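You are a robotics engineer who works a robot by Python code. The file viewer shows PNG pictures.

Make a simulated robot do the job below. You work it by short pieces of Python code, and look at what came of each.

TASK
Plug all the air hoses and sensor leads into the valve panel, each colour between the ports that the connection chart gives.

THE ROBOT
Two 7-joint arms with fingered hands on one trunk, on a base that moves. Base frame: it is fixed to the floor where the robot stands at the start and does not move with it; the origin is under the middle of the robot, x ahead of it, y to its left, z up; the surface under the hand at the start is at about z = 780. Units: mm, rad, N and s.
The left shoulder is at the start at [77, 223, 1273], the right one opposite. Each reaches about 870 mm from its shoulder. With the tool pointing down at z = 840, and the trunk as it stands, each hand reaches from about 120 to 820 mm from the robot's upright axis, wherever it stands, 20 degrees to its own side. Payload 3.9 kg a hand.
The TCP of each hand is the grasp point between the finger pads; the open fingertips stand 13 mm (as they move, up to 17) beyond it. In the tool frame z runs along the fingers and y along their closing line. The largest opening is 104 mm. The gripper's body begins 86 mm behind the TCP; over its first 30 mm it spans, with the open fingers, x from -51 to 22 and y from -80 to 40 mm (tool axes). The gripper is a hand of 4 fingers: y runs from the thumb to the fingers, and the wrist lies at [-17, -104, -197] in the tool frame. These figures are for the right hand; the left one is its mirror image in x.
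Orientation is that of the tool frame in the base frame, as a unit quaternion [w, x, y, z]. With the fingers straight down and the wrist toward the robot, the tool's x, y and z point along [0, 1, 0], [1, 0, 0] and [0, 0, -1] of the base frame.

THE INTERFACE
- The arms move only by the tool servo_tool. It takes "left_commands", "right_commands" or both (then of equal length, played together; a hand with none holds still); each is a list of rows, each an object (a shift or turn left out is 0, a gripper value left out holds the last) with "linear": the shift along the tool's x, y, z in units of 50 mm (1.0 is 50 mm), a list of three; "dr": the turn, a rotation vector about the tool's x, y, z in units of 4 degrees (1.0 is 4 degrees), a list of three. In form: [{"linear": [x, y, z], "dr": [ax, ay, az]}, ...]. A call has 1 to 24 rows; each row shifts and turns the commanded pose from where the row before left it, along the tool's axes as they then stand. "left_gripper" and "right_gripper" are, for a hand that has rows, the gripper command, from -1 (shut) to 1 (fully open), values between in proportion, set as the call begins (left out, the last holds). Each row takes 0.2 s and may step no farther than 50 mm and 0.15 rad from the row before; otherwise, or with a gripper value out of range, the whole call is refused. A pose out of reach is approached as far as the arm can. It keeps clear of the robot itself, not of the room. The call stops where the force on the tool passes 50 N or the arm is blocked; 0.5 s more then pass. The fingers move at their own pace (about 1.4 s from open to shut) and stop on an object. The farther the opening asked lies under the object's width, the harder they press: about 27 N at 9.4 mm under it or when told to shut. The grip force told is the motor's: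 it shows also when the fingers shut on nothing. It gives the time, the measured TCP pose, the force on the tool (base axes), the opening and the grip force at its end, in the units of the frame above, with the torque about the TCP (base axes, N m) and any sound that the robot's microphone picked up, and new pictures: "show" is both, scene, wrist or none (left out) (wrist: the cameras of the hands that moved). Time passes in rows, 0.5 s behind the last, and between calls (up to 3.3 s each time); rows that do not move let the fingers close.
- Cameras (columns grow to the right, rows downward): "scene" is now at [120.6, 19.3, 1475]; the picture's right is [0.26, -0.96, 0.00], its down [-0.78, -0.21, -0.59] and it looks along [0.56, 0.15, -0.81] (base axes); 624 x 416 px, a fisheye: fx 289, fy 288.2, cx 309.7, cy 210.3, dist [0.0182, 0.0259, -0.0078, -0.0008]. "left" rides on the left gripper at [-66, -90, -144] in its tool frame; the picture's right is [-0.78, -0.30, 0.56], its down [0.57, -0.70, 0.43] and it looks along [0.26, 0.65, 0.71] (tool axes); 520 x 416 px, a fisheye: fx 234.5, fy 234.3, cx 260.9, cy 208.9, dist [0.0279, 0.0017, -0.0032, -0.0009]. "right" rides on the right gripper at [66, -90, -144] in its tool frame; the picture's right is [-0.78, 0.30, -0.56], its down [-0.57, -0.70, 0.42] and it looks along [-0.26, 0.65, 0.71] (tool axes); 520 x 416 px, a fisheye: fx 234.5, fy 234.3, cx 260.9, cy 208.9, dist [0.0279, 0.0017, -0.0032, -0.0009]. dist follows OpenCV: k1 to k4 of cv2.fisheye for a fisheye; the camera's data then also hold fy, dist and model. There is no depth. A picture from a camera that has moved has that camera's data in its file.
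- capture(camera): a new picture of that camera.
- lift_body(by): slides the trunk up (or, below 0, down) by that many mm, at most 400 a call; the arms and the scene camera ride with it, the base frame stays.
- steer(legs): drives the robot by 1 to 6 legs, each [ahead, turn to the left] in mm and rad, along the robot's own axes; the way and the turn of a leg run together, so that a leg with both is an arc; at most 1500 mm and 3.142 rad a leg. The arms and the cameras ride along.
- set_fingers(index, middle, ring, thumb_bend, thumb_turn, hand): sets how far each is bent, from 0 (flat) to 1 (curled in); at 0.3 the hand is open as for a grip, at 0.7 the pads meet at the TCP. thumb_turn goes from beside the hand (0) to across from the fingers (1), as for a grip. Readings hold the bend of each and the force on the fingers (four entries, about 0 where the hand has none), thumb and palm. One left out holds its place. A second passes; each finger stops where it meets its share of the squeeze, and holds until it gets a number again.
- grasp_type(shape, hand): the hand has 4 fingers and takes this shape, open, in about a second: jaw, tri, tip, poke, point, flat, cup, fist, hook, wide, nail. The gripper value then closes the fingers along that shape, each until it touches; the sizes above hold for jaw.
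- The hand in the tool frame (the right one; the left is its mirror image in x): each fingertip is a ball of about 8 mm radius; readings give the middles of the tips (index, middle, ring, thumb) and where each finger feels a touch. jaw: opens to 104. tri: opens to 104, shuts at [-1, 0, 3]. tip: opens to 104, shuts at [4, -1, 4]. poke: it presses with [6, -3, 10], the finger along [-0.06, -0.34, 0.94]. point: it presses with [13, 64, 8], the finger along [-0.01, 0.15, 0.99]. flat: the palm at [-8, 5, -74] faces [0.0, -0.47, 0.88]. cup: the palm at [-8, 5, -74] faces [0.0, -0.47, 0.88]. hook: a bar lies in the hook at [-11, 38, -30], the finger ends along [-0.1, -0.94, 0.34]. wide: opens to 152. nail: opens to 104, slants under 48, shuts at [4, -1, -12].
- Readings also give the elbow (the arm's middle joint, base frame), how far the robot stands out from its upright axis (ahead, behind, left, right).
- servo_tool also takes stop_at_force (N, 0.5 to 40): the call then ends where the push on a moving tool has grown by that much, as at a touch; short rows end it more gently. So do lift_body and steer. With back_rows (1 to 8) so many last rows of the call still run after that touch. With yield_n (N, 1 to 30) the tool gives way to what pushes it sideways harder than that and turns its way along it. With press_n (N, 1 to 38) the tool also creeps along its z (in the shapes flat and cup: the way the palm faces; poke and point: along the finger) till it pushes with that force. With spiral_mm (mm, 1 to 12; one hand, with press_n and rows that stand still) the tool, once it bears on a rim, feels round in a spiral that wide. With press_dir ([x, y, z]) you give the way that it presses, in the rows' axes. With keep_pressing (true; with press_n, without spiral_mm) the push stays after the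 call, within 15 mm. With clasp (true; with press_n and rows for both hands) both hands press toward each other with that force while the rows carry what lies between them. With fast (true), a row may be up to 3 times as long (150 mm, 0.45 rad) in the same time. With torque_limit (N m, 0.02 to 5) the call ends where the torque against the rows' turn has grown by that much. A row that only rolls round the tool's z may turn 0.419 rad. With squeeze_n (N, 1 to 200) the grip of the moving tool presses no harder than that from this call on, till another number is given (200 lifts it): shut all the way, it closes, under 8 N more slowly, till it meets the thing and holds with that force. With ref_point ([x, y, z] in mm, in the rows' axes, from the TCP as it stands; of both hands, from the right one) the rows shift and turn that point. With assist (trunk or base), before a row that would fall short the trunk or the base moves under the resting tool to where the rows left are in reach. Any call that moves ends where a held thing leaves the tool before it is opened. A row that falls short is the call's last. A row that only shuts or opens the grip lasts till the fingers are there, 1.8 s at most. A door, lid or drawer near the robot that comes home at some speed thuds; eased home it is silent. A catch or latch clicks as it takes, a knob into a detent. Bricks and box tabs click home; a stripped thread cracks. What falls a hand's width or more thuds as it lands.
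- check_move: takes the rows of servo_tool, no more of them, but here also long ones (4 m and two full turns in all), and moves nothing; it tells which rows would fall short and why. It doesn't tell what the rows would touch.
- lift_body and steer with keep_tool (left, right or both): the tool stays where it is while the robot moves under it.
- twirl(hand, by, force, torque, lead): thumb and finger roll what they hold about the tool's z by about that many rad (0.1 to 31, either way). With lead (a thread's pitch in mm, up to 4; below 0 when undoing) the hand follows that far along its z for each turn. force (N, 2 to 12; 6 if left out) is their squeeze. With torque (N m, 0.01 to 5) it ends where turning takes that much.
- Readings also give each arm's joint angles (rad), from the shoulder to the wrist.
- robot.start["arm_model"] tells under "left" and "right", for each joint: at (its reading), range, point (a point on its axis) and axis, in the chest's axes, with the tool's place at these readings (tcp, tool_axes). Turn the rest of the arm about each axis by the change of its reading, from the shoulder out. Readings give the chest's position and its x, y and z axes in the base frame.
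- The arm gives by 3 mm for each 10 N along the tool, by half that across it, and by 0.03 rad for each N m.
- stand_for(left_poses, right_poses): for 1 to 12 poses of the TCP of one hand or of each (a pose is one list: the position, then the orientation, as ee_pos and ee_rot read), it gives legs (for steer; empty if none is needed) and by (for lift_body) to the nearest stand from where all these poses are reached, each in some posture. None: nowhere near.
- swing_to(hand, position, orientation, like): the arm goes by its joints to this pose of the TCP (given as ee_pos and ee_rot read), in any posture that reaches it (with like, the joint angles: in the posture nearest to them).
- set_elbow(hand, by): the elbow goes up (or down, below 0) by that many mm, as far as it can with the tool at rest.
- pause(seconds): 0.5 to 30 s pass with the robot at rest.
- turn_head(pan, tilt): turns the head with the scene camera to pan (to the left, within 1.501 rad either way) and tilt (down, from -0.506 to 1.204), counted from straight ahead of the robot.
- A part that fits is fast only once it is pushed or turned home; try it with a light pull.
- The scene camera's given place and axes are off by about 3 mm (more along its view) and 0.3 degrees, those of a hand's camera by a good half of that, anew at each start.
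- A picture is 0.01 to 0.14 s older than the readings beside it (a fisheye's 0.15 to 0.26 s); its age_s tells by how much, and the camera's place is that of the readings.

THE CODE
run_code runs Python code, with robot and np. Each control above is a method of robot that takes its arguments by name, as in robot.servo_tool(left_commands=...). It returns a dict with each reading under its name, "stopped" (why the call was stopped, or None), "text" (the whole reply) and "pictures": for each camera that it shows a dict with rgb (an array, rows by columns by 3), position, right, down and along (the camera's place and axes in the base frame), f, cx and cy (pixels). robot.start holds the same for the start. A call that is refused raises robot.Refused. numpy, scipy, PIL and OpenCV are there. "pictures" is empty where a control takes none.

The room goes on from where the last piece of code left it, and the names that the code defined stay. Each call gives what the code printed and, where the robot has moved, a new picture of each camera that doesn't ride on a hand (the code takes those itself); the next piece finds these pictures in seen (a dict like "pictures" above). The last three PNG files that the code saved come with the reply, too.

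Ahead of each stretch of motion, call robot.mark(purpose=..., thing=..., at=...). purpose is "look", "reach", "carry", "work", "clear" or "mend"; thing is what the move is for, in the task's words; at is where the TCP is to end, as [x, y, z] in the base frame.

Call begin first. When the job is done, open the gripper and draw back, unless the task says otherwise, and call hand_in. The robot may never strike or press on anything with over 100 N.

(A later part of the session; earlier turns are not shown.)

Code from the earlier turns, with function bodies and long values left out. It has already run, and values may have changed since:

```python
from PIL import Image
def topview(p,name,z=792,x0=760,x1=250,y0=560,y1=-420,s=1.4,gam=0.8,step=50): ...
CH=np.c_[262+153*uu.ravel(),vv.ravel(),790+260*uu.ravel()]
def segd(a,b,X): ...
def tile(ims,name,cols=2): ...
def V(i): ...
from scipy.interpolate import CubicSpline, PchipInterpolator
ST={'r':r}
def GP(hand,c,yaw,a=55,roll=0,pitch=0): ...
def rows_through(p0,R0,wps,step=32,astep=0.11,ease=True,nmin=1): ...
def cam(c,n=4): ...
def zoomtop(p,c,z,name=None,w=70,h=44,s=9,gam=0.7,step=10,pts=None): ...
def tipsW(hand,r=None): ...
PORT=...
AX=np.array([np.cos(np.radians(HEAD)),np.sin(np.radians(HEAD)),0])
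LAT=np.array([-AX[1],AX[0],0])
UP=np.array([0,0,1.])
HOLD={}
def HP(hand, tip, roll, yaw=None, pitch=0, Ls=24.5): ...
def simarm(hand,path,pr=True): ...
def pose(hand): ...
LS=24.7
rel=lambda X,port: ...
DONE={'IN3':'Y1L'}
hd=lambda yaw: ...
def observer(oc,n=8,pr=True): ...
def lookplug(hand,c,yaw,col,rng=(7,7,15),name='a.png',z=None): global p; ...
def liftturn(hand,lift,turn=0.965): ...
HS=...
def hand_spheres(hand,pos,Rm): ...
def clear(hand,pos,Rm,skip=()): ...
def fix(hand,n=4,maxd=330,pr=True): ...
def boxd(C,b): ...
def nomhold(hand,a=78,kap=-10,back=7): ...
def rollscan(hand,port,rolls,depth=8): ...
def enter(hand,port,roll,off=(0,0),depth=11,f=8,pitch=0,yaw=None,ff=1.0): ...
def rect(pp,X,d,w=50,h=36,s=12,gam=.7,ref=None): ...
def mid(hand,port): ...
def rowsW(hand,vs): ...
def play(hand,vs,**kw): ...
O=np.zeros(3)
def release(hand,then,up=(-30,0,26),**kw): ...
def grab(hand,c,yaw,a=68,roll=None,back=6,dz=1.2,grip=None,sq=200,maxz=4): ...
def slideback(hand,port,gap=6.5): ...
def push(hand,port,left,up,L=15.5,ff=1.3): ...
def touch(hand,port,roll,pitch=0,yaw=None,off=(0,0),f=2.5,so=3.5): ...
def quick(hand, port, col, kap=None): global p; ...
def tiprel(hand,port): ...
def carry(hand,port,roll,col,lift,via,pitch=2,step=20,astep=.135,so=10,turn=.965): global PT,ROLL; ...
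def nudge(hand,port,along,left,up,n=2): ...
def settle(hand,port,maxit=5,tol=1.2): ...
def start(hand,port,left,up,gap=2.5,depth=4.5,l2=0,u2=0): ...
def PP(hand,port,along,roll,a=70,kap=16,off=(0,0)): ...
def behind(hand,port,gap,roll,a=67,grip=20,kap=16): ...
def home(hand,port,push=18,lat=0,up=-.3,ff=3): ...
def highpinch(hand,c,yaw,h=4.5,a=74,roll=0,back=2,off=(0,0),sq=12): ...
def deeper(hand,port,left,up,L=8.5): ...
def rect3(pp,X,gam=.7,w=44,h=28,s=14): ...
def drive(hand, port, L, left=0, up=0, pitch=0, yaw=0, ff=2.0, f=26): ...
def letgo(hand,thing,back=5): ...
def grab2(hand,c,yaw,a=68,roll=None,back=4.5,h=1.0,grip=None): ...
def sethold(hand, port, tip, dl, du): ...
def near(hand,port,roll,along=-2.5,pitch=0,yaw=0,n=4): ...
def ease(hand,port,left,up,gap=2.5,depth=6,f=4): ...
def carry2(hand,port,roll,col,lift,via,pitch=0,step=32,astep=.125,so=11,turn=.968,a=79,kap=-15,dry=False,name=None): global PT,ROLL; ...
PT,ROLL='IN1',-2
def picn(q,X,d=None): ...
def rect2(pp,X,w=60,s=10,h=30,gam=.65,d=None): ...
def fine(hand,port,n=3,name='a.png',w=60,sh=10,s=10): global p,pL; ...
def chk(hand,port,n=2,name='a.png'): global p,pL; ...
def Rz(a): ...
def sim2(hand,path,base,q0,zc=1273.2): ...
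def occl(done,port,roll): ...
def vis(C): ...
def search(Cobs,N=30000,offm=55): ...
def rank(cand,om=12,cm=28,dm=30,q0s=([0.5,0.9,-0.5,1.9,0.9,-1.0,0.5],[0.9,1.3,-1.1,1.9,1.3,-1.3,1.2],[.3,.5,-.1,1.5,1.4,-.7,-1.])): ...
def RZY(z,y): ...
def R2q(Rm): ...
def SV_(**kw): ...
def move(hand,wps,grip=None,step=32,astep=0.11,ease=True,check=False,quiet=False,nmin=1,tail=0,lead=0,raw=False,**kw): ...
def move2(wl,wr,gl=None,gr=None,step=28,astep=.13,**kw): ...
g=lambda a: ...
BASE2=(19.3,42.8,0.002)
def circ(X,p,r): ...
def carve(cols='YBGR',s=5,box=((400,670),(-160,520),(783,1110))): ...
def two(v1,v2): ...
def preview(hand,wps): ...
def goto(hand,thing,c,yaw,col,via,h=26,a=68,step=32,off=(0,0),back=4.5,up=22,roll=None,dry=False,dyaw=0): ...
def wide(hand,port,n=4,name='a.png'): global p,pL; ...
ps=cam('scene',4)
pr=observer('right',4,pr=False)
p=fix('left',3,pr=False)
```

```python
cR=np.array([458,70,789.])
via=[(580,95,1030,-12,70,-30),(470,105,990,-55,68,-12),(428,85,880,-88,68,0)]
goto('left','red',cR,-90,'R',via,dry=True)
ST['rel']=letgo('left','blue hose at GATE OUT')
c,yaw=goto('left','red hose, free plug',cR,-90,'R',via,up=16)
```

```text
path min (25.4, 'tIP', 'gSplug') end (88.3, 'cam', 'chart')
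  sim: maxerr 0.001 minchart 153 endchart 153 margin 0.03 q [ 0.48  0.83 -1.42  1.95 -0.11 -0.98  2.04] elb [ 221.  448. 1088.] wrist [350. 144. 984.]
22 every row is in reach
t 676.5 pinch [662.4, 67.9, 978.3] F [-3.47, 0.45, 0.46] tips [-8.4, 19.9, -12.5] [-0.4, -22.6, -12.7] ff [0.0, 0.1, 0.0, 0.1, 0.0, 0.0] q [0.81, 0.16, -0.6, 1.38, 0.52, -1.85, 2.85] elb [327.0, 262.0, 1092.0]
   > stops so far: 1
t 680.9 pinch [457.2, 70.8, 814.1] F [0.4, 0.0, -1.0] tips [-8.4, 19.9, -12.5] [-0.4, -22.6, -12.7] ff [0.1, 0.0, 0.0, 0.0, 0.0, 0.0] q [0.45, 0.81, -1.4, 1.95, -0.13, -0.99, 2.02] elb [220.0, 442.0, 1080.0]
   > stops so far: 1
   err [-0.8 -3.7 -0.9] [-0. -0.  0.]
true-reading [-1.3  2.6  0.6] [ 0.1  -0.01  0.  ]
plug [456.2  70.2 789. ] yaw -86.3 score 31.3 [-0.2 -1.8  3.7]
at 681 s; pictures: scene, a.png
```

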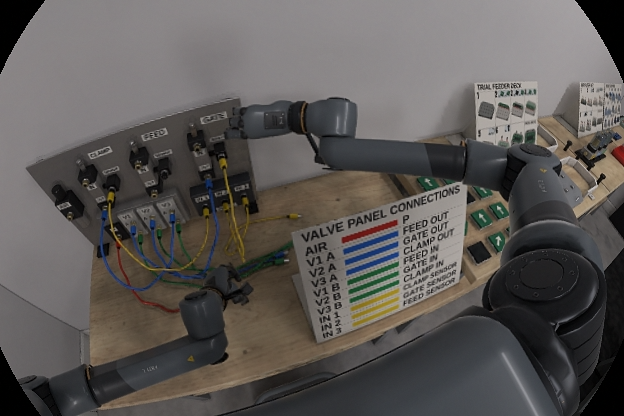

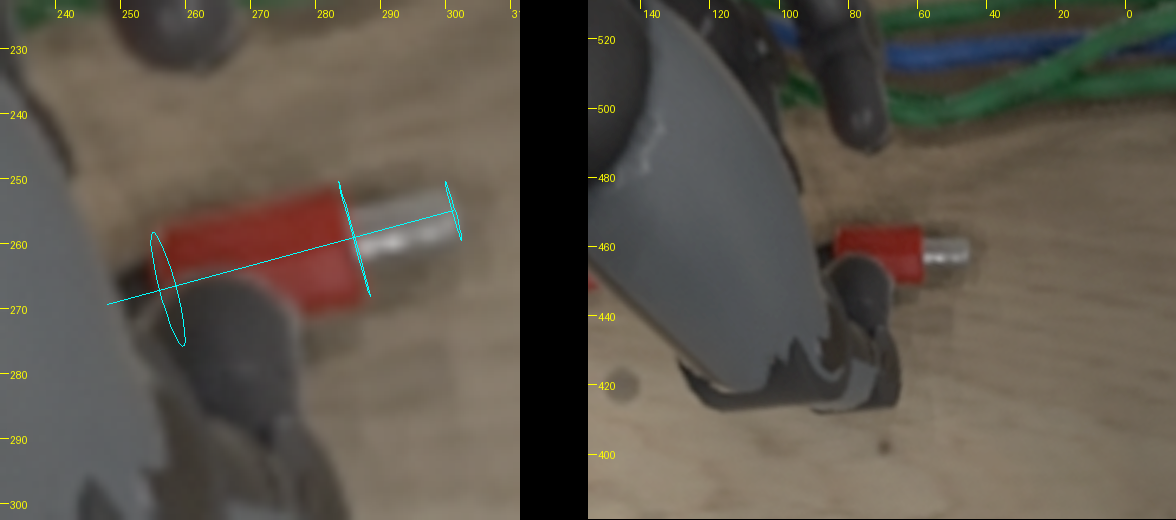

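```python
via=[(-280,-315,-115,-75,-5),(-262,-135,-35,-45,-15),(-155,-8,8,-12,-30),(-52,2,2,-2,-35)]
carry2('left','AIR',-35,'R',(-6,4,24),via,a=77,kap=-15,dry=True)
ok=grab2('left',c,-87.5,h=1.6,roll=2,grip=22)
if ok: print(carry2('left','AIR',-35,'R',(-6,4,24),via,a=77,kap=-15,turn=.972,name='AIR'))
```

```text
(39.1, 'iDIP', 'air') [(15.2, 'iDIP', 'air'), (47.9, 'cam', 'plate'), (61.4, 'tIP', 'ccyl')]
  sim: maxerr 0.064 minchart 162 endchart 489 margin 0.03 q [ 0.65  1.39 -0.82  1.62  1.36 -1.06  1.87] elb [ 211.  533. 1244.] wrist [ 558.  502. 1183.]
24 every row is in reach
down: tips z [789.4, 789.3] F [-0.08, -0.3, 1.1]
closed: w 7.2 [12.7, 0.0, 0.0, 0.0, 13.5, 0.0] [[-5.7, 5.0, -12.2], None, None, [-0.3, -9.1, -13.4]] F [0.2, 0.04, 0.87]
t 687.3 pinch [452.4, 79.6, 814.2] F [-0.04, -0.16, -0.34] tips [-7.9, 10.6, -10.7] [-12.7, -15.8, -13.5] ff [11.5, 0.0, 0.0, 0.1, 11.5, 0.0] q [0.41, 0.82, -1.39, 1.96, -0.18, -1.02, 2.06] elb [209.0, 451.0, 1078.0]
   > left_touch: [[-9.6, 5.6, -11.0], -, -, [-11.3, -9.4, -12.1]]
   > stops so far: 1
t 692.1 pinch [643.3, 470.0, 988.4] F [0.0, 0.1, -0.7] tips [-7.7, 8.9, -10.7] [-10.7, -15.7, -13.2] ff [11.0, 0.1, 0.1, 0.0, 10.8, 0.0] q [0.64, 1.39, -0.82, 1.61, 1.36, -1.05, 1.87] elb [210.0, 533.0, 1244.0]
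   > left_touch: [[-9.9, 4.9, -11.9], -, -, [-8.6, -10.1, -12.2]]
   > stops so far: 1
   err [-1.3  1.9 -4.2] [-0.4  0.1  0.5]
true-reading [-4.7 -1.8 -1.9] [ 0.03  0.02 -0.06]
tip rel. mouth: along -17.0 left 0.3 up -6.2 | yaw 0.4 pitch -0.2
pic up = left 1.00 up -0.06
pic up = left 0.14 up 0.99
F [0.0, 0.1, -0.7] mid [-40.4   2.   -5.4]
True
at 692 s; pictures: scene, a.png
```

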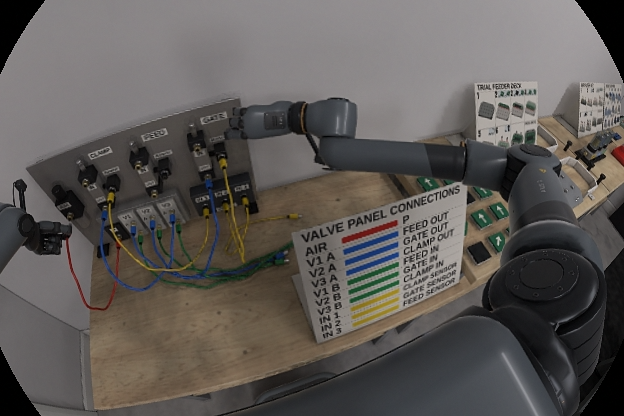

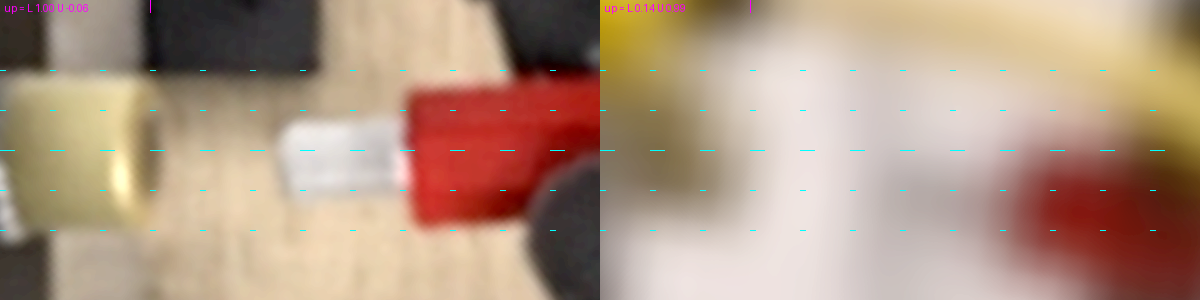

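```python
l,u=two(-0.8,-5.0); sl,su=two(-4,6); print(l,u,sl,su)
sethold('left','AIR',(-14,l,u),sl,su)
near('left','AIR',-35,along=-3.5,pitch=0,n=5)
```

```text
-1.0980778057508989 -4.8961982925370355 -3.610449395445391 6.5514099567084045
hold c [-15.2  -1.3 -10.4] a 79.8 kappa -7.6
[(22.0, 'iDIP', 'air'), (32.4, 'cam', 'plate'), (59.5, 'tIP', 'ccyl')]
true-reading [-2.8 -0.3 -2.5] [-0.24 -0.18  0.38]
tip rel. mouth: along -3.3 left 0.5 up 2.2 | yaw -0.1 pitch 0.4
pic up = left 1.00 up -0.04
pic up = left 0.14 up 0.99
F [0.6, -1.2, -0.3] mid [-31.6   0.1   5.6]
at 693 s; pictures: scene, a.png
```

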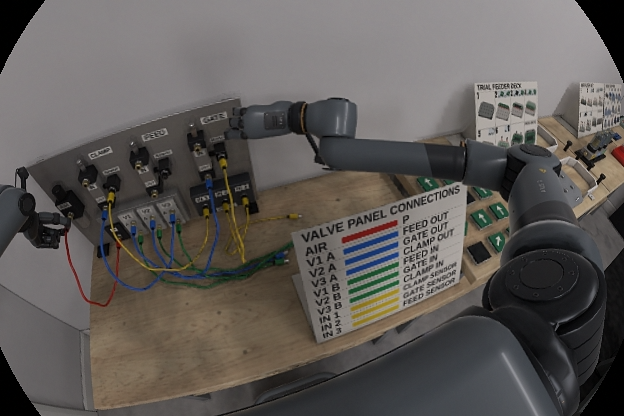

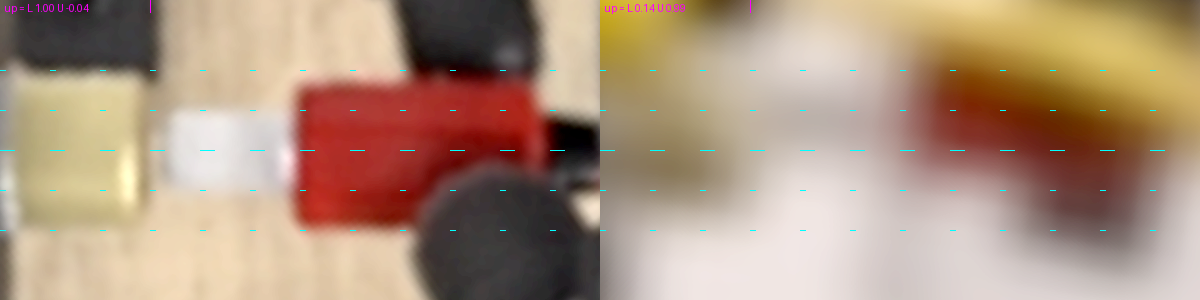

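```python
r=play('left',[-2.2*UP,O]); fine('left','AIR',n=4)
```

```text
t 693.8 pinch [653.0, 468.0, 997.0] F [0.3, 0.1, -0.3] tips [-7.7, 8.9, -10.7] [-10.7, -15.7, -13.2] ff [10.8, 0.0, 0.0, 0.1, 10.9, 0.0] q [0.75, 1.31, -0.85, 1.52, 1.36, -1.23, 1.91] elb [234.0, 522.0, 1240.0]
   > left_touch: [[-8.8, 5.5, -11.8], -, -, [-8.8, -9.8, -13.0]]
   > stops so far: 1
true-reading [-4.  -0.3  1.1] [-0.13 -0.06  0.17]
tip rel. mouth: along -3.2 left 1.1 up 2.9 | yaw 0.3 pitch 0.3
pic up = left 1.00 up -0.04
pic up = left 0.14 up 0.99
F [0.3, 0.1, -0.3] mid [-30.3   0.6   2.7]
at 694 s; pictures: scene, a.png
```

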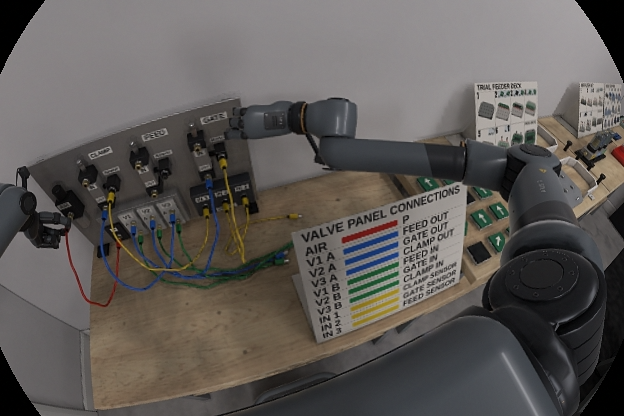

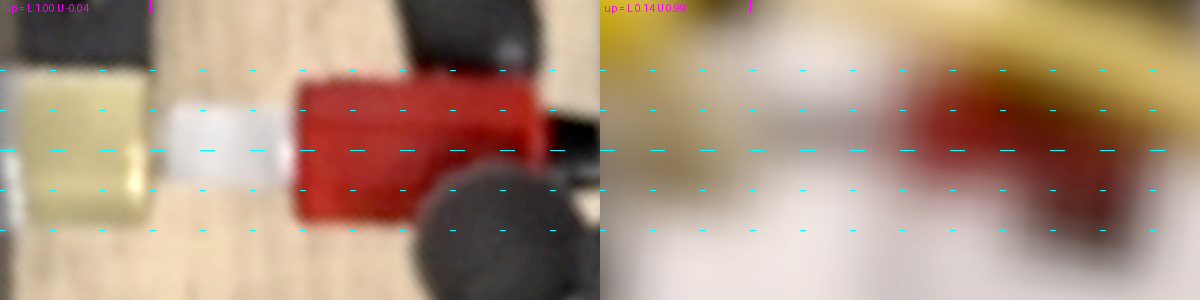

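```python
r=ease('left','AIR',-0.4,-0.5,gap=2.3,depth=4.5,f=4)
```

```text
t 695.3 pinch [656.3, 468.8, 996.5] F [-3.2, -0.3, -0.3] tips [-8.4, 9.3, -10.8] [-10.7, -15.7, -13.2] ff [11.5, 0.0, 0.0, 0.0, 11.5, 0.1] q [0.77, 1.29, -0.85, 1.49, 1.35, -1.24, 1.9] elb [241.0, 517.0, 1237.0]
   > left_touch: [[-8.8, 4.9, -11.9], -, -, [-8.9, -9.8, -12.8]]
   > stops so far: 1
true-reading [-1.  -0.4 -0.3] [-0.12  0.03 -0.03]
tip rel. mouth: along 3.1 left 1.9 up 0.9 | yaw 0.1 pitch 0.2
pic up = left 1.00 up -0.05
pic up = left 0.14 up 0.99
F [-3.2, -0.3, -0.3] mid [-26.6   1.6   2.2]
at 695 s; pictures: scene, a.png
```

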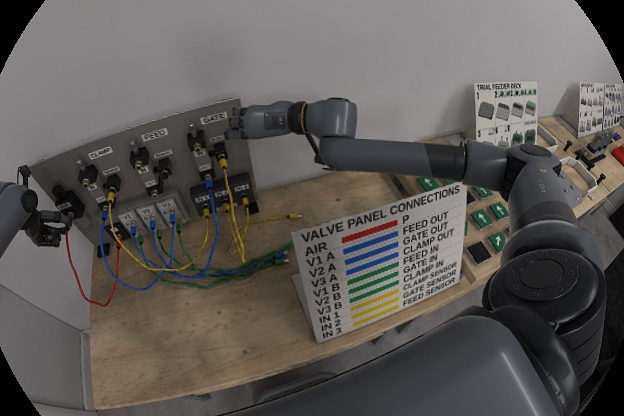

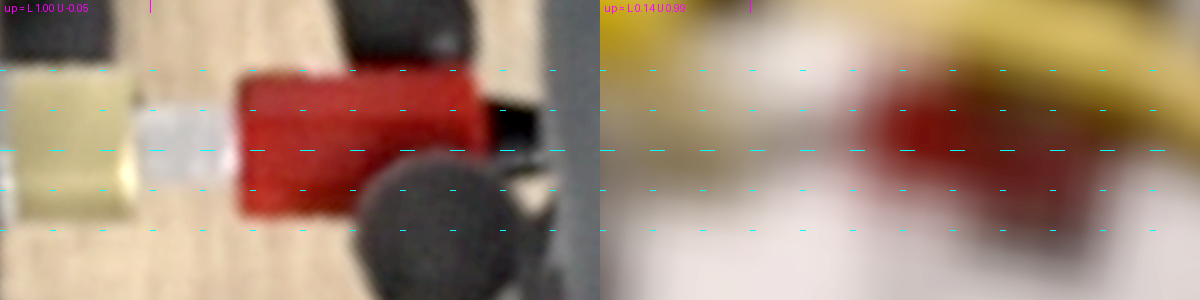

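```python
deeper('left','AIR',-0.4,-0.3,L=9.5)
```

```text
t 696.6 pinch [663.1, 468.5, 995.3] F [-12.0, 1.3, -0.6] tips [-8.4, 9.3, -10.8] [-9.0, -16.0, -13.3] ff [13.0, 0.0, 0.1, 0.0, 11.6, 0.0] q [0.79, 1.26, -0.86, 1.44, 1.34, -1.25, 1.89] elb [247.0, 511.0, 1232.0]
   > left_touch: [[-9.2, 5.5, -10.8], -, -, [-8.5, -9.7, -13.1]]
   > stops so far: 1
true-reading [-1.2  1.1  1.2] [ 0.16  0.1  -0.05]
pic up = left 1.00 up -0.05
pic up = left 0.14 up 0.99
mid [-20.6   1.5   0.9]
at 697 s; pictures: scene, a.png
```

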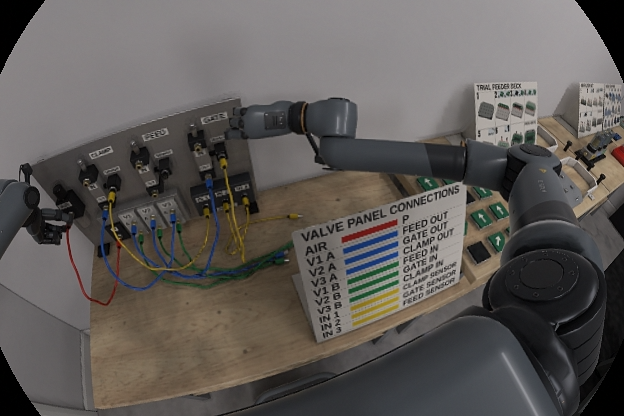

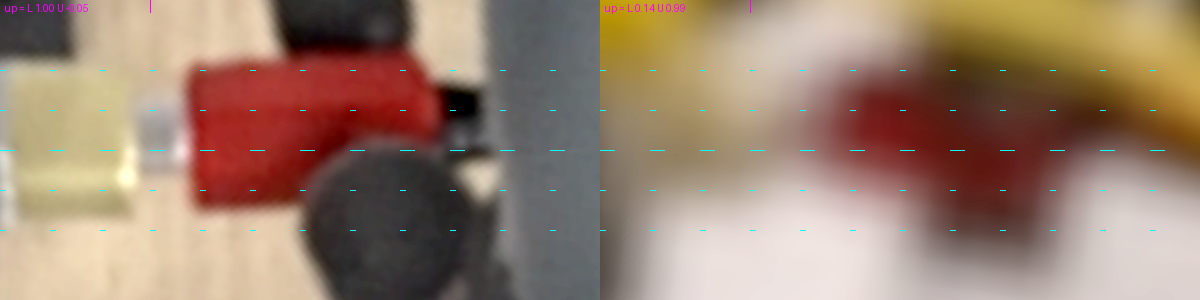

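```python
r=play('left',[-1.2*LAT-.4*UP,-1*LAT-.3*UP+1.2*AX,2*AX,2.2*AX,2.2*AX,O],stop_at_force=14); chk('left','AIR')
```

```text
t 698.2 pinch [669.9, 465.9, 994.5] F [-11.8, 0.4, -1.5] tips [-8.4, 9.3, -10.8] [-8.0, -15.3, -13.5] ff [12.3, 0.0, 0.0, 0.1, 10.4, 0.1] q [0.81, 1.23, -0.87, 1.41, 1.34, -1.25, 1.88] elb [256.0, 509.0, 1232.0]
   > left_touch: [[-9.0, 5.9, -11.6], -, -, [-8.0, -10.1, -13.0]]
   > stops so far: 1
true-reading [-1.8 -0.   1. ] [-0.17 -0.04  0.13]
pic up = left 1.00 up -0.04
pic up = left 0.14 up 0.99
mid [-14.3  -0.7  -0.1]
at 698 s; pictures: scene, a.png
```

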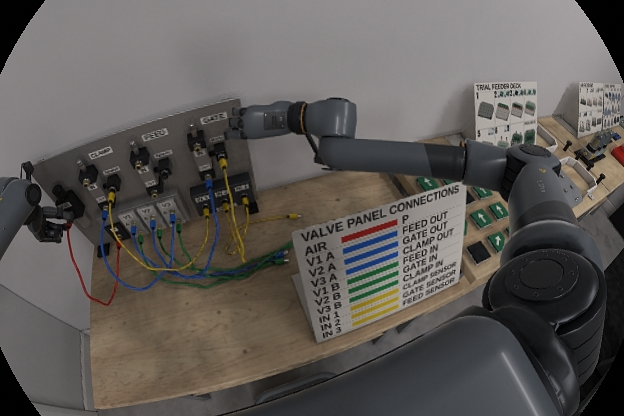

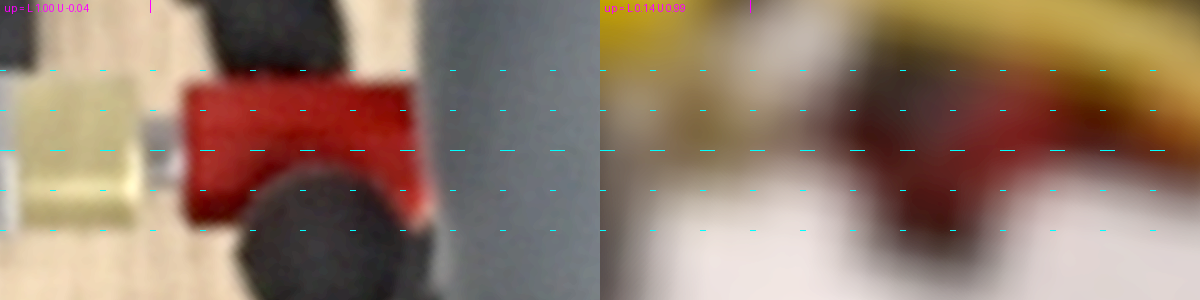

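```python
print(clear('left',*PP('left','AIR',-22,-35,a=67,kap=19),skip=['AIR']))
behind('left','AIR',4.3,-35,a=67,kap=19)
print([rel(t,'AIR') for t in tipsW('left')])
```

```text
[(11.1, 'tIP', 'air'), (28.6, 'cam', 'plate'), (58.1, 'tIP', 'ccyl')]
t 700.3 pinch [654.2, 464.9, 995.7] F [0.5, 1.7, -0.4] tips [-8.8, 16.2, -11.7] [-1.1, -17.3, -13.3] ff [0.0, 0.1, 0.0, 0.0, 0.0, 0.0] q [0.77, 1.26, -0.86, 1.56, 1.24, -1.38, 2.48] elb [250.0, 517.0, 1230.0]
   > stops so far: 1
true-reading [-1.4 -0.3 -0.8] [-0.09  0.04  0.06]
pic up = left 1.00 up -0.09
pic up = left 0.14 up 0.99
mid [-33.6   0.   -0.8]
[array([-34.8,  14.6,  -9.9]), array([-32.4, -14.5,   8.4])]
at 700 s; pictures: scene, a.png
```

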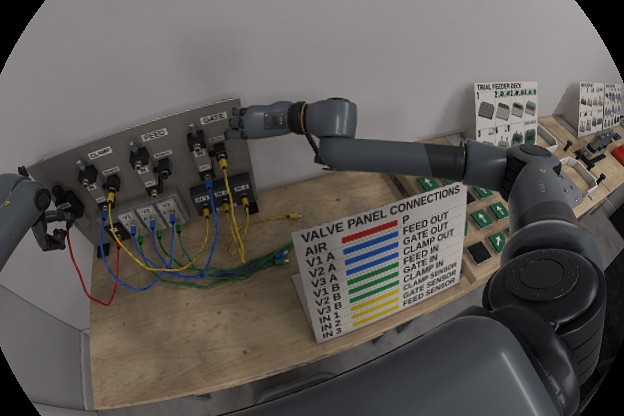

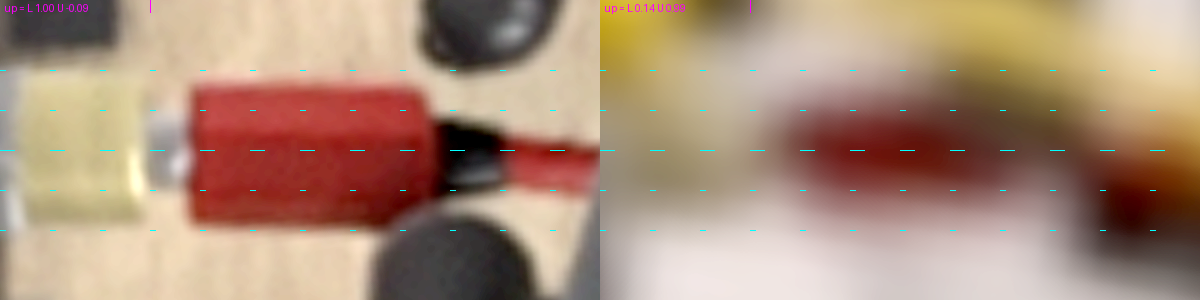

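```python
def home2(hand,port,back,left,up,push=20,ff=3):
    robot.mark(purpose='work',thing='plug into '+port,at=(PORT[port]-25*AX).round().tolist())
    ty=-pose(hand)[1][:,1]; ty-=AX*(ty@AX); ty/=np.linalg.norm(ty)
    r=play(hand,[left*LAT+up*UP-back*AX,O,O]+[push/4*AX+ff*k*ty for k in (.1,.3,.3,.3)]+[O],squeeze_n=200,**{hand+'_gripper':-1}); chk(hand,port); return r
r=home2('left','AIR',3,-1.8,-0.3,push=19,ff=2)
```

```text
t 702.4 pinch [663.5, 464.8, 993.9] F [-16.6, 2.7, -2.0] tips [-8.1, 8.9, -12.0] [0.9, -7.6, -15.2] ff [28.2, 0.1, 0.0, 0.0, 16.3, 0.0] q [0.82, 1.22, -0.89, 1.49, 1.24, -1.39, 2.47] elb [260.0, 505.0, 1229.0]
   > left_touch: [[-9.0, 5.0, -11.1], -, -, [-3.0, -3.7, -15.1]]
   > heard: snap
   > stops so far: 1
true-reading [-1.8 -0.   0.5] [-0.1   0.01  0.  ]
pic up = left 1.00 up -0.09
pic up = left 0.14 up 0.99
mid [-26.2   1.   -2.4]
at 702 s; pictures: scene, a.png
```

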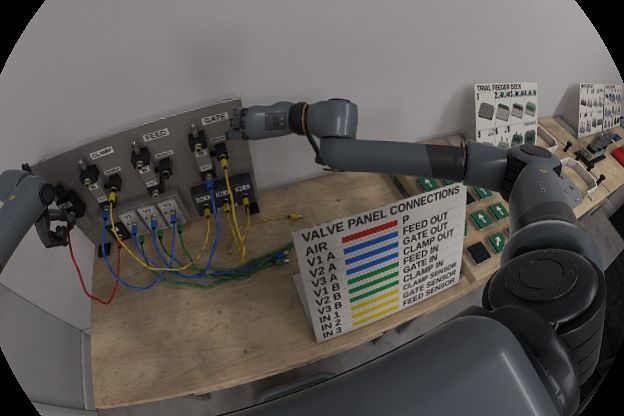

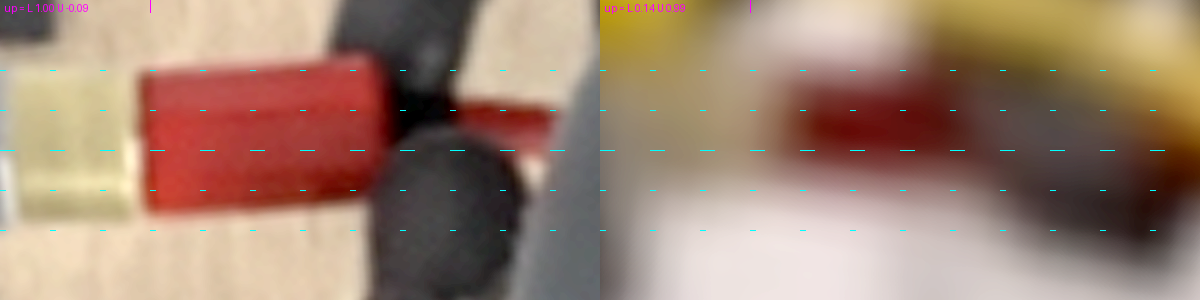

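```python
DONE['AIR']='R1R'
def dens(P,n=8):
    P=np.array(P,float); t=np.r_[0,np.cumsum(np.linalg.norm(np.diff(P,axis=0),axis=1))]; return PchipInterpolator(t,P)(np.linspace(0,t[-1],int(t[-1]/n)))
ARC={'gS':dens([(646,21,1030),(580,25,1015),(520,33,975),(482,39,920),(478,42,865),(520,46,820)]),
     'gOUT':dens([(646,71,979),(570,90,960),(510,130,905),(492,155,860),(520,200,840)]),
     'cS':dens([(652,311,1030),(580,295,1010),(520,255,950),(505,200,880),(550,150,850)]),
     'cOUT':dens([(652,360,979),(570,358,955),(505,325,890),(510,270,845)])}
def clear2(pos,Rm,hand='left'):
    C,Rr=hand_spheres(hand,pos,Rm); names=list(HS); out={}
    C2,R2=hand_spheres('right',*pose('right'))
    d=np.linalg.norm(C[:,None]-C2[None],axis=2)-Rr[:,None]-R2[None]; out['right']=(round(d.min()),names[d.min(1).argmin()])
    d=np.linalg.norm(C[:,None]-CH[None],axis=2).min(1)-Rr; out['chart']=(round(d.min()),names[d.argmin()])
    for k,A in ARC.items():
        d=np.linalg.norm(C[:,None]-A[None],axis=2).min(1)-Rr-3; out[k]=(round(d.min()),names[d.argmin()])
    return out
def pre2(wps,start=None,skip=2):
    p0,R0=start or pose('left'); _,pp=rows_through(p0,R0,wps,20,.1); cs=[clear2(*t) for t in pp[skip:]]
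    print({k:min(c[k] for c in cs) for k in cs[0]},min(clear('left',*t,skip=[PT])[0] for t in pp[skip:])); o=simarm('left',pp); return o
p0,R0=pose('left')
W1=[(p0-30*AX-20*R0[:,2],R0),GP('left',[585,470,1060],-15,68,-28),GP('left',[520,290,1060],-50,64,-15),GP('left',[510,100,1045],-85,60,-10),GP('left',[530,-25,1005],-95,60,-10)]
o=pre2(W1); print(o[:,[0,2]].round(2).T)
move('left',W1,check=True)
for yw,a,ro in [(-90,60,-6),(-95,60,-6),(-87,56,-6)]:
    W2=W1+[GP('left',[558,-70,910],yw-8,a,-14),GP('left',[568,-105,850],yw-4,a,-10),GP('left',[570,-143,815],yw,a,ro),GP('left',[570,-143,792],yw,a,ro)]
    pre2(W2)
```

```text
{'right': (67, 'iMCP'), 'chart': (80, 'tIP'), 'gS': (-9, 'rPIP'), 'gOUT': (54, 'rPIP'), 'cS': (46, 'iDIP'), 'cOUT': (87, 'iDIP')} (31.4, 'iPIP', 'gShose')
  sim: maxerr 0.000 minchart 141 endchart 141 margin 0.07 q [ 0.93  0.71 -1.19  2.03  0.71 -1.19  1.82] elb [ 331.  398. 1162.] wrist [ 463.   73. 1180.]
[[0.   0.   0.   0.   0.   0.   0.   0.   0.   0.   0.   0.   0.   0.
  0.   0.   0.   0.   0.   0.   0.   0.   0.   0.   0.   0.   0.   0.
  0.   0.   0.   0.   0.   0.  ]
 [0.52 0.5  0.49 0.57 0.66 0.65 0.6  0.54 0.48 0.41 0.34 0.28 0.22 0.17
  0.13 0.1  0.09 0.08 0.08 0.07 0.08 0.09 0.1  0.11 0.13 0.16 0.19 0.22
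  0.27 0.31 0.37 0.43 0.47 0.49]]
23 every row is in reach
{'right': (47, 'cam'), 'chart': (36, 'wrist'), 'gS': (-11, 'rMCP'), 'gOUT': (50, 'rMCP'), 'cS': (46, 'iDIP'), 'cOUT': (88, 'iDIP')} (17.4, 'palm', 'gShose')
  sim: maxerr 0.000 minchart 31 endchart 36 margin 0.07 q [ 0.83  0.06 -1.44  1.03  0.31 -0.76  1.99] elb [ 308.  227. 1081.] wrist [482. -51. 962.]
{'right': (50, 'cam'), 'chart': (45, 'wrist'), 'gS': (-13, 'flange'), 'gOUT': (50, 'rMCP'), 'cS': (46, 'iDIP'), 'cOUT': (88, 'iDIP')} (15.2, 'palm', 'gShose')
  sim: maxerr 0.000 minchart 40 endchart 46 margin 0.07 q [ 0.84  0.08 -1.43  1.03  0.37 -0.71  1.86] elb [ 310.  230. 1082.] wrist [491. -43. 962.]
{'right': (52, 'cam'), 'chart': (36, 'wrist'), 'gS': (-12, 'flange'), 'gOUT': (48, 'rMCP'), 'cS': (46, 'iDIP'), 'cOUT': (88, 'iDIP')} (14.2, 'rMCP', 'IN3hose')
  sim: maxerr 0.000 minchart 33 endchart 39 margin 0.07 q [ 0.78  0.07 -1.41  1.04  0.23 -0.73  2.07] elb [ 299.  232. 1071.] wrist [476. -45. 955.]
at 702 s; pictures: scene
```

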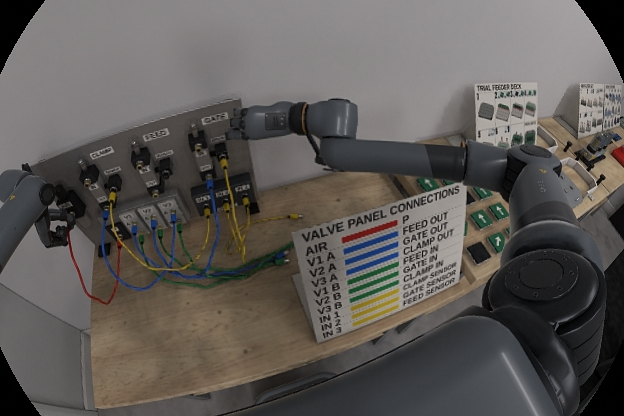

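```python
W1=[(p0-30*AX-20*R0[:,2],R0),GP('left',[585,470,1060],-15,68,-28),GP('left',[520,290,1055],-50,64,-15),GP('left',[502,100,1045],-85,60,-10),GP('left',[505,-15,1025],-96,60,-12),GP('left',[525,-68,985],-98,60,-14)]
o=pre2(W1)
W2=W1+[GP('left',[555,-108,915],-98,60,-14),GP('left',[568,-128,855],-94,60,-10),GP('left',[570,-143,815],-90,60,-6)]
o=pre2(W2)
```

```text
{'right': (53, 'cam'), 'chart': (56, 'tIP'), 'gS': (8, 'rMCP'), 'gOUT': (71, 'rPIP'), 'cS': (41, 'iDIP'), 'cOUT': (84, 'iDIP')} (35.8, 'rMCP', 'gShose')
  sim: maxerr 0.000 minchart 108 endchart 108 margin 0.06 q [ 0.98  0.58 -1.23  1.89  0.78 -1.18  1.78] elb [ 347.  359. 1156.] wrist [ 475.   32. 1165.]
{'right': (17, 'cam'), 'chart': (35, 'wrist'), 'gS': (9, 'rMCP'), 'gOUT': (71, 'rPIP'), 'cS': (42, 'iDIP'), 'cOUT': (83, 'iDIP')} (34.6, 'wrist', 'chart')
  sim: maxerr 0.000 minchart 30 endchart 30 margin 0.06 q [ 0.86  0.11 -1.44  1.13  0.34 -0.82  1.99] elb [ 317.  239. 1088.] wrist [482. -51. 985.]
at 702 s; pictures: none, as the robot has not moved
```

```python
def pathcost(wps,start,n=None,soft=12):
    _,pp=rows_through(*start,wps,25,.12,False); C2,R2=hand_spheres('right',*pose('right')); m=[999,999,999]
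    for pos,Rm in pp:
        C,Rr=hand_spheres('left',pos,Rm)
        m[0]=min(m[0],(np.linalg.norm(C[:,None]-C2[None],axis=2)-Rr[:,None]-R2[None]).min())
        m[1]=min(m[1],(np.linalg.norm(C[:,None]-CH[None],axis=2).min(1)-Rr).min())
        m[2]=min(m[2],(np.linalg.norm(C[:,None]-ARC['gS'][None],axis=2).min(1)-Rr-3).min())
    return np.array(m)
def mk(x): return [GP('left',v[:3],v[3],v[4],v[5]) for v in np.reshape(x,(-1,6))]
def optpath(start,x0,end,it=500,seed=0,tgt=(38,32,14)):
    rs=np.random.default_rng(seed); x=np.array(x0,float).ravel(); x00=x.copy(); sc=np.tile([8,8,8,4,2,3],len(x)//6)
    f=lambda x:(np.maximum(np.array(tgt)-pathcost(mk(x)+[end],start),0)**2).sum()+.15*(((x-x00)/sc)**2).sum()
    b=f(x)
    for k in range(it):
        y=x+sc*rs.normal(size=len(x))*(rs.random(len(x))<.3)*(1 if k<it/2 else .5); v=f(y)
        if v<b: x,b=y,v
    print(x.reshape(-1,6).round().tolist(),pathcost(mk(x)+[end],start).round()); return x.reshape(-1,6).round()
X1=optpath(GP('left',[502,100,1045],-85,60,-10),[[505,-15,1025,-96,60,-10],[525,-68,975,-98,60,-10],[555,-108,905,-98,60,-10],[568,-128,850,-94,60,-9]],GP('left',[570,-143,815],-90,60,-6))
```

```text
[[501.0, -14.0, 1027.0, -97.0, 58.0, -10.0], [522.0, -76.0, 976.0, -99.0, 63.0, -9.0], [547.0, -105.0, 903.0, -101.0, 59.0, -7.0], [573.0, -129.0, 847.0, -97.0, 59.0, -5.0]] [39. 37. 14.]
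at 702 s; pictures: none, as the robot has not moved
```

```python
ST['rel']=letgo('left','red hose at AIR'); p0,R0=ST['rel']
p=fix('left',2,pr=False); im0=rect2(p,PORT['AIR'],60,8)
robot.mark(purpose='reach',thing='green hose of V3 B, free plug',at=[570,-143,800])
W1=[(p0-30*AX-20*R0[:,2],R0),GP('left',[585,470,1060],-15,68,-28),GP('left',[520,290,1055],-50,64,-15),GP('left',[502,100,1045],-85,60,-10)]+mk(X1[:3])
r=move('left',W1,step=34,astep=.135)
p=fix('left',5,pr=True)
tile([zoomtop(p,[560,-95],788,w=190,h=190,s=4.2,step=20),im0],'a.png')
g(p['rgb']).resize((1040,832),Image.LANCZOS).save('b.png')
```

```text
t 703.5 pinch [665.4, 461.9, 998.0] F [-2.12, 0.27, 0.17] tips [-8.8, 20.4, -11.4] [-0.1, -21.5, -13.3] ff [0.0, 0.0, 0.0, 0.1, 0.1, 0.0] q [0.81, 1.23, -0.88, 1.52, 1.24, -1.38, 2.47] elb [256.0, 507.0, 1230.0]
   > stops so far: 1
true-reading [-0.8 -1.8 -0.4] [-0.37 -0.02  0.07]
t 709.9 pinch [550.0, -103.2, 902.2] F [-0.1, -0.3, -0.9] tips [-8.8, 20.4, -12.1] [-0.8, -22.1, -13.1] ff [0.1, 0.0, 0.0, 0.1, 0.0, 0.1] q [0.91, 0.42, -1.34, 1.62, 0.54, -0.94, 1.76] elb [344.0, 324.0, 1116.0]
   > stops so far: 1
   err [ 3.   1.8 -0.8] [ 0.3 -0.1 -0. ]
['IN1l', 'IN2l', 'IN3l'] pnp n=3 [ 0.07 -0.2   0.15] [-0.3 -1.1 -1.5] res [0.3 0.1 0.2]
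true-reading [-1.3  1.8  0.1] [ 0.15 -0.15  0.02]
at 710 s; pictures: scene, a.png, b.png
```

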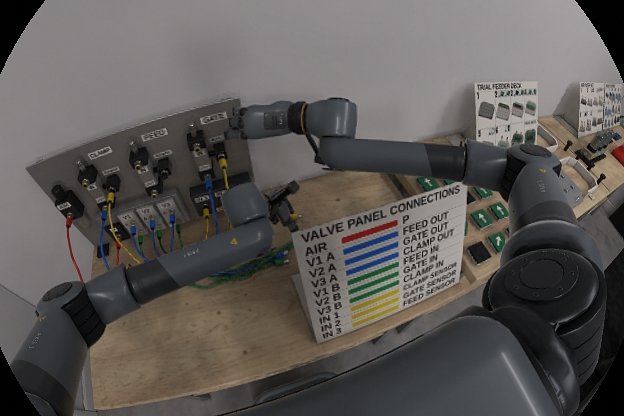

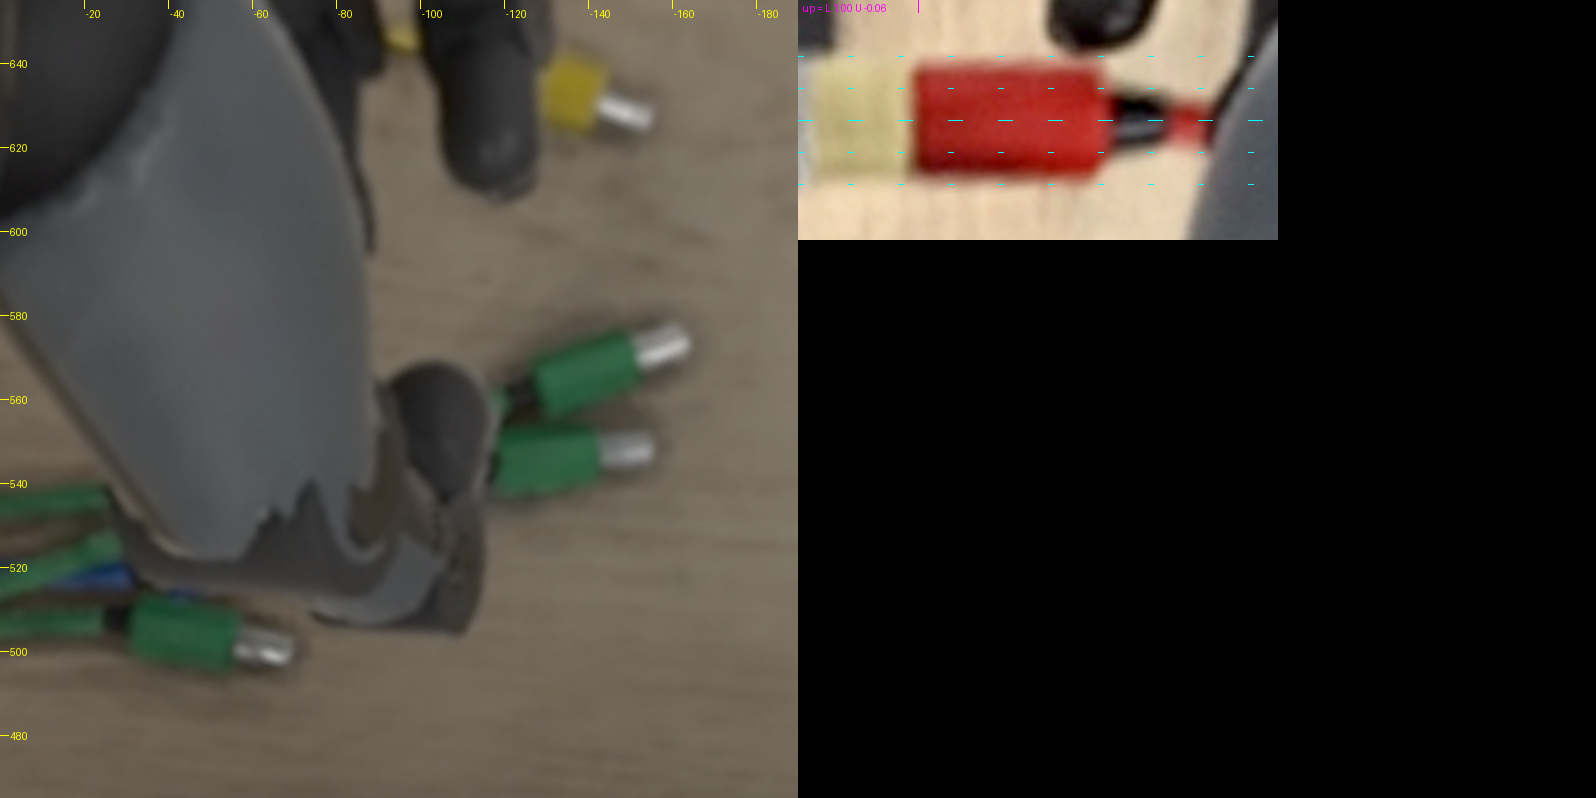

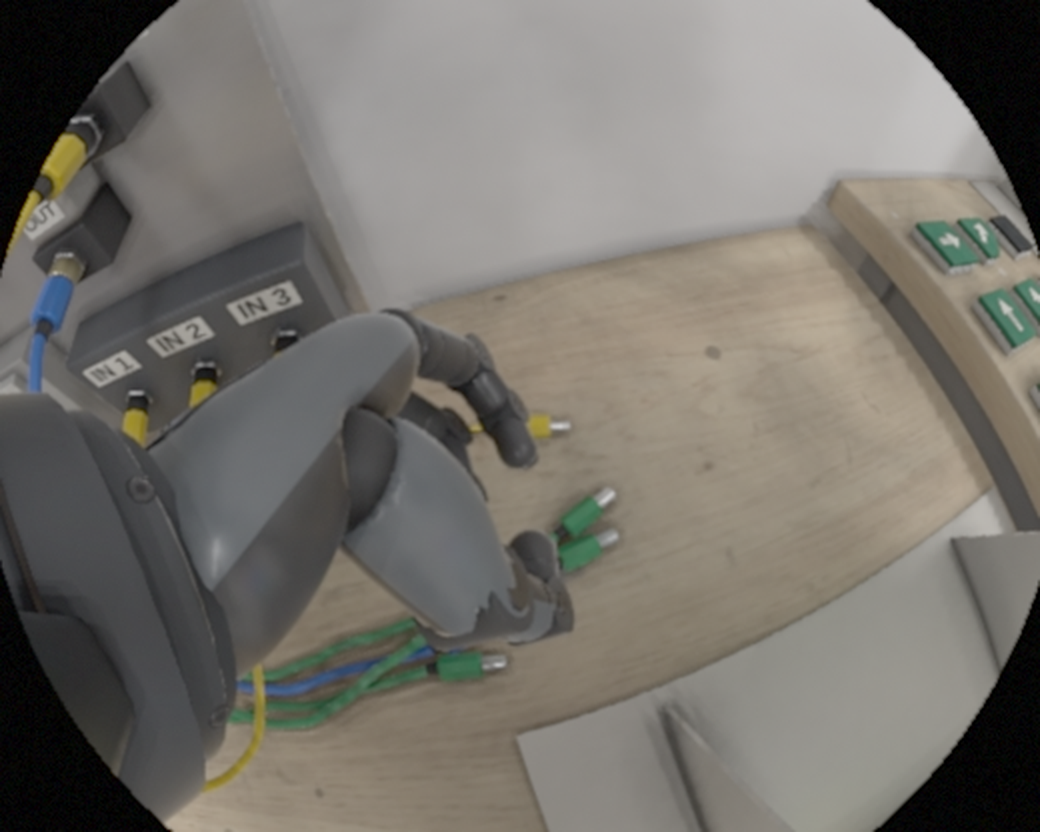

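```python
cY=np.array([633,-131,789.]); yY=-104
def armarc(hand='left',wps=None):
    r=ST['r']; q=np.array(r[hand+'_joint angles']); _,pp=rows_through(*pose(hand),wps); o,q,Pw=sim2(hand,pp,BASE2,q,r['chest position'][2])
    print('forearm-axis to gS arc %.0f'%segd(Pw[3],Pw[5],ARC['gS']),'err %.3f margin %.2f chart %.0f'%(o[:,0].max(),o[-1,2],o[:,1].min()),q.round(2))
for a,dy in ((68,0),(72,4)):
    W=[GP('left',[610,-125,860],yY+dy,a-3,-3),GP('left',cY-4.5*hd(yY)+[0,0,2],yY+dy,a,1)]
    pre2(W,skip=0); armarc(wps=W)
sv=HOLD['left']; nomhold('left',79,-12,4); rollscan('left','fS',[-10,-20,-30,-40],depth=13)
```

```text
{'right': (22, 'cam'), 'chart': (44, 'wrist'), 'gS': (1, 'wrist'), 'gOUT': (65, 'wrist'), 'cS': (156, 'wrist'), 'cOUT': (269, 'wrist')} (22.8, 'rMCP', 'inbox')
  sim: maxerr 0.000 minchart 48 endchart 74 margin 0.40 q [ 0.96 -0.   -1.5   0.76  0.49 -0.55  1.61] elb [ 328.  199. 1103.] wrist [546. -33. 960.]
forearm-axis to gS arc 31 err 0.000 margin 0.37 chart 49 [ 0.98 -0.03 -1.5   0.71  0.52 -0.53  1.59]
{'right': (15, 'cam'), 'chart': (42, 'wrist'), 'gS': (17, 'flange'), 'gOUT': (85, 'wrist'), 'cS': (174, 'wrist'), 'cOUT': (286, 'wrist')} (26.9, 'rMCP', 'inbox')
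  sim: maxerr 0.000 minchart 47 endchart 57 margin 0.36 q [ 0.98 -0.04 -1.53  0.74  0.44 -0.65  1.71] elb [ 326.  188. 1106.] wrist [538. -52. 964.]
forearm-axis to gS arc 49 err 0.000 margin 0.34 chart 47 [ 0.99 -0.07 -1.53  0.69  0.47 -0.63  1.69]
fS -10 [(5.4, 'iprox', 'fIN'), (16.4, 'iDIP', 'fcyl'), (22.7, 'iDIP', 'fsens')] err 0.000 chart 51 margin 0.13
fS -20 [(6.7, 'iMCP', 'fIN'), (16.4, 'iDIP', 'fcyl'), (22.1, 'iDIP', 'fsens')] err 0.000 chart 52 margin 0.24
fS -30 [(7.5, 'iMCP', 'fIN'), (16.4, 'iDIP', 'fcyl'), (21.0, 'iDIP', 'fsens')] err 0.000 chart 53 margin 0.37
fS -40 [(13.3, 'iMCP', 'fIN'), (16.6, 'iDIP', 'fcyl'), (19.8, 'iDIP', 'fsens')] err 0.000 chart 54 margin 0.51
at 710 s; pictures: none, as the robot has not moved
```

```python
robot.mark(purpose='reach',thing='yellow sensor lead of IN 3, free plug',at=[633,-128,779])
W=[GP('left',[578,-114,848],-101,65,-4),GP('left',cY-4.5*hd(yY)+[0,0,25],yY+3,70,1)]
pre2(W,skip=0)
r=move('left',W,step=26,astep=.12)
c,yaw=lookplug('left',cY,yY,'Y',rng=(8,8,15))
```

```text
{'right': (46, 'cam'), 'chart': (37, 'wrist'), 'gS': (8, 'wrist'), 'gOUT': (79, 'wrist'), 'cS': (177, 'flange'), 'cOUT': (281, 'wrist')} (25.0, 'rMCP', 'inbox')
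  sim: maxerr 0.000 minchart 41 endchart 63 margin 0.45 q [ 0.99  0.05 -1.48  0.89  0.44 -0.69  1.69] elb [ 336.  211. 1110.] wrist [540. -44. 985.]
t 711.9 pinch [636.9, -129.4, 812.7] F [1.4, 0.6, -0.2] tips [-8.8, 20.4, -12.1] [-0.8, -22.1, -13.1] ff [0.0, 0.0, 0.1, 0.1, 0.0, 0.0] q [0.99, 0.02, -1.47, 0.84, 0.46, -0.67, 1.66] elb [333.0, 205.0, 1112.0]
   > stops so far: 1
   err [ 2.7 -2.7 -1.3] [0.1 0.4 0. ]
true-reading [-2.1  3.1 -0.1] [-0.12 -0.09  0.19]
plug [ 632.7 -130.8  789. ] yaw -105.4 score 29.7 [-0.1 -0.4 -1.4]
at 712 s; pictures: scene, a.png
```

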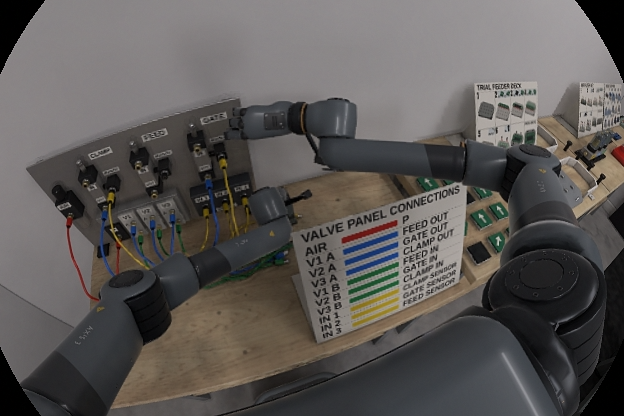

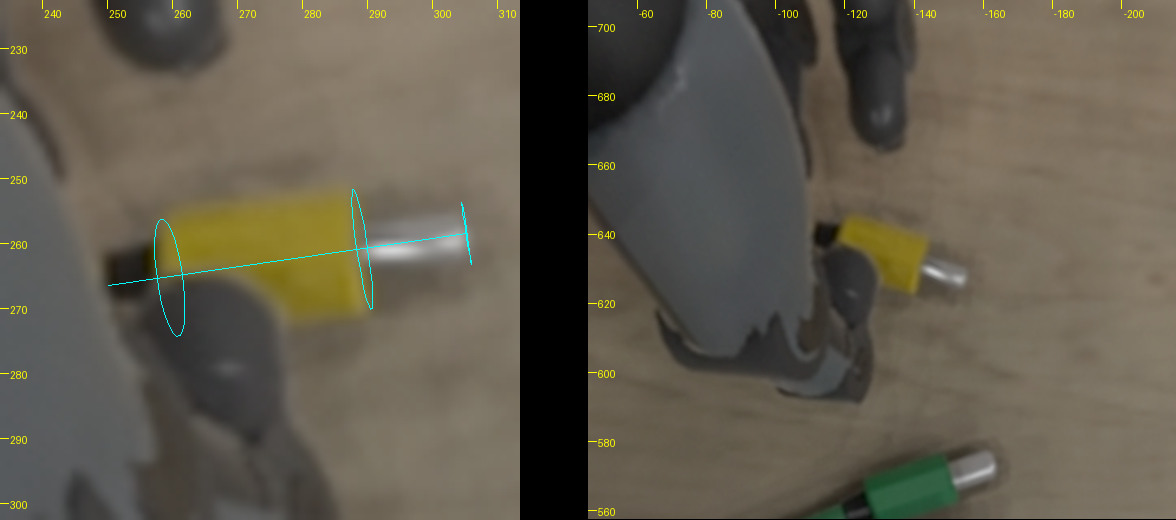

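```python
def carry3(port,roll,col,lift,pre,via,a=78,kap=-15,turn=.972,dry=False,name=None,start=None,so=11,pitch=0,step=32):
    global PT,ROLL
    hand='left'; PT,ROLL=port,roll; nomhold(hand,a,kap,4)
    T=HP(hand,PORT[port]-so*AX,roll,Ls=LS,pitch=pitch)
    path=mk(pre)+[HP(hand,PORT[port]+np.array(v[:3],float),v[4],yaw=v[3],Ls=LS) for v in via]+[T]
    if dry:
        o=pre2(path,start=start); print(clear(hand,*HP(hand,PORT[port]+13*AX,roll,Ls=LS,pitch=pitch),skip=[port])); return path
    robot.mark(purpose='carry',thing={'G':'green hose','B':'blue hose','R':'red hose','Y':'yellow sensor lead'}[col]+' plug to '+(name or port),at=T[0].round().tolist())
    if not liftturn(hand,lift,turn): return False
    r=move(hand,path,step=step,astep=.125,tail=1)
    if r['stopped']: return False
    fine(hand,port,n=3); return True
pre=[[578,-114,850,-101,65,-4],[547,-105,903,-101,60,-7],[522,-76,976,-99,63,-9],[503,-14,1030,-94,62,-12]]
via=[(-160,-75,10,-58,-25),(-105,-5,18,-20,-38),(-48,2,4,-3,-45)]
_=carry3('fS',-45,'Y',(0,0,24),pre,via,dry=True)
```

```text
{'right': (44, 'cam'), 'chart': (35, 'wrist'), 'gS': (7, 'wrist'), 'gOUT': (65, 'iDIP'), 'cS': (43, 'rMCP'), 'cOUT': (120, 'rMCP')} (31.6, 'rMCP', 'IN3plug')
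  sim: maxerr 0.000 minchart 39 endchart 312 margin 0.20 q [ 0.77  0.95 -0.82  1.92  1.05 -1.34  2.47] elb [ 288.  464. 1174.] wrist [ 554.  235. 1210.]
[(14.9, 'iPIP', 'fcyl'), (17.8, 'iDIP', 'fsens'), (17.8, 'iMCP', 'fIN')]
at 712 s; pictures: none, as the robot has not moved
```

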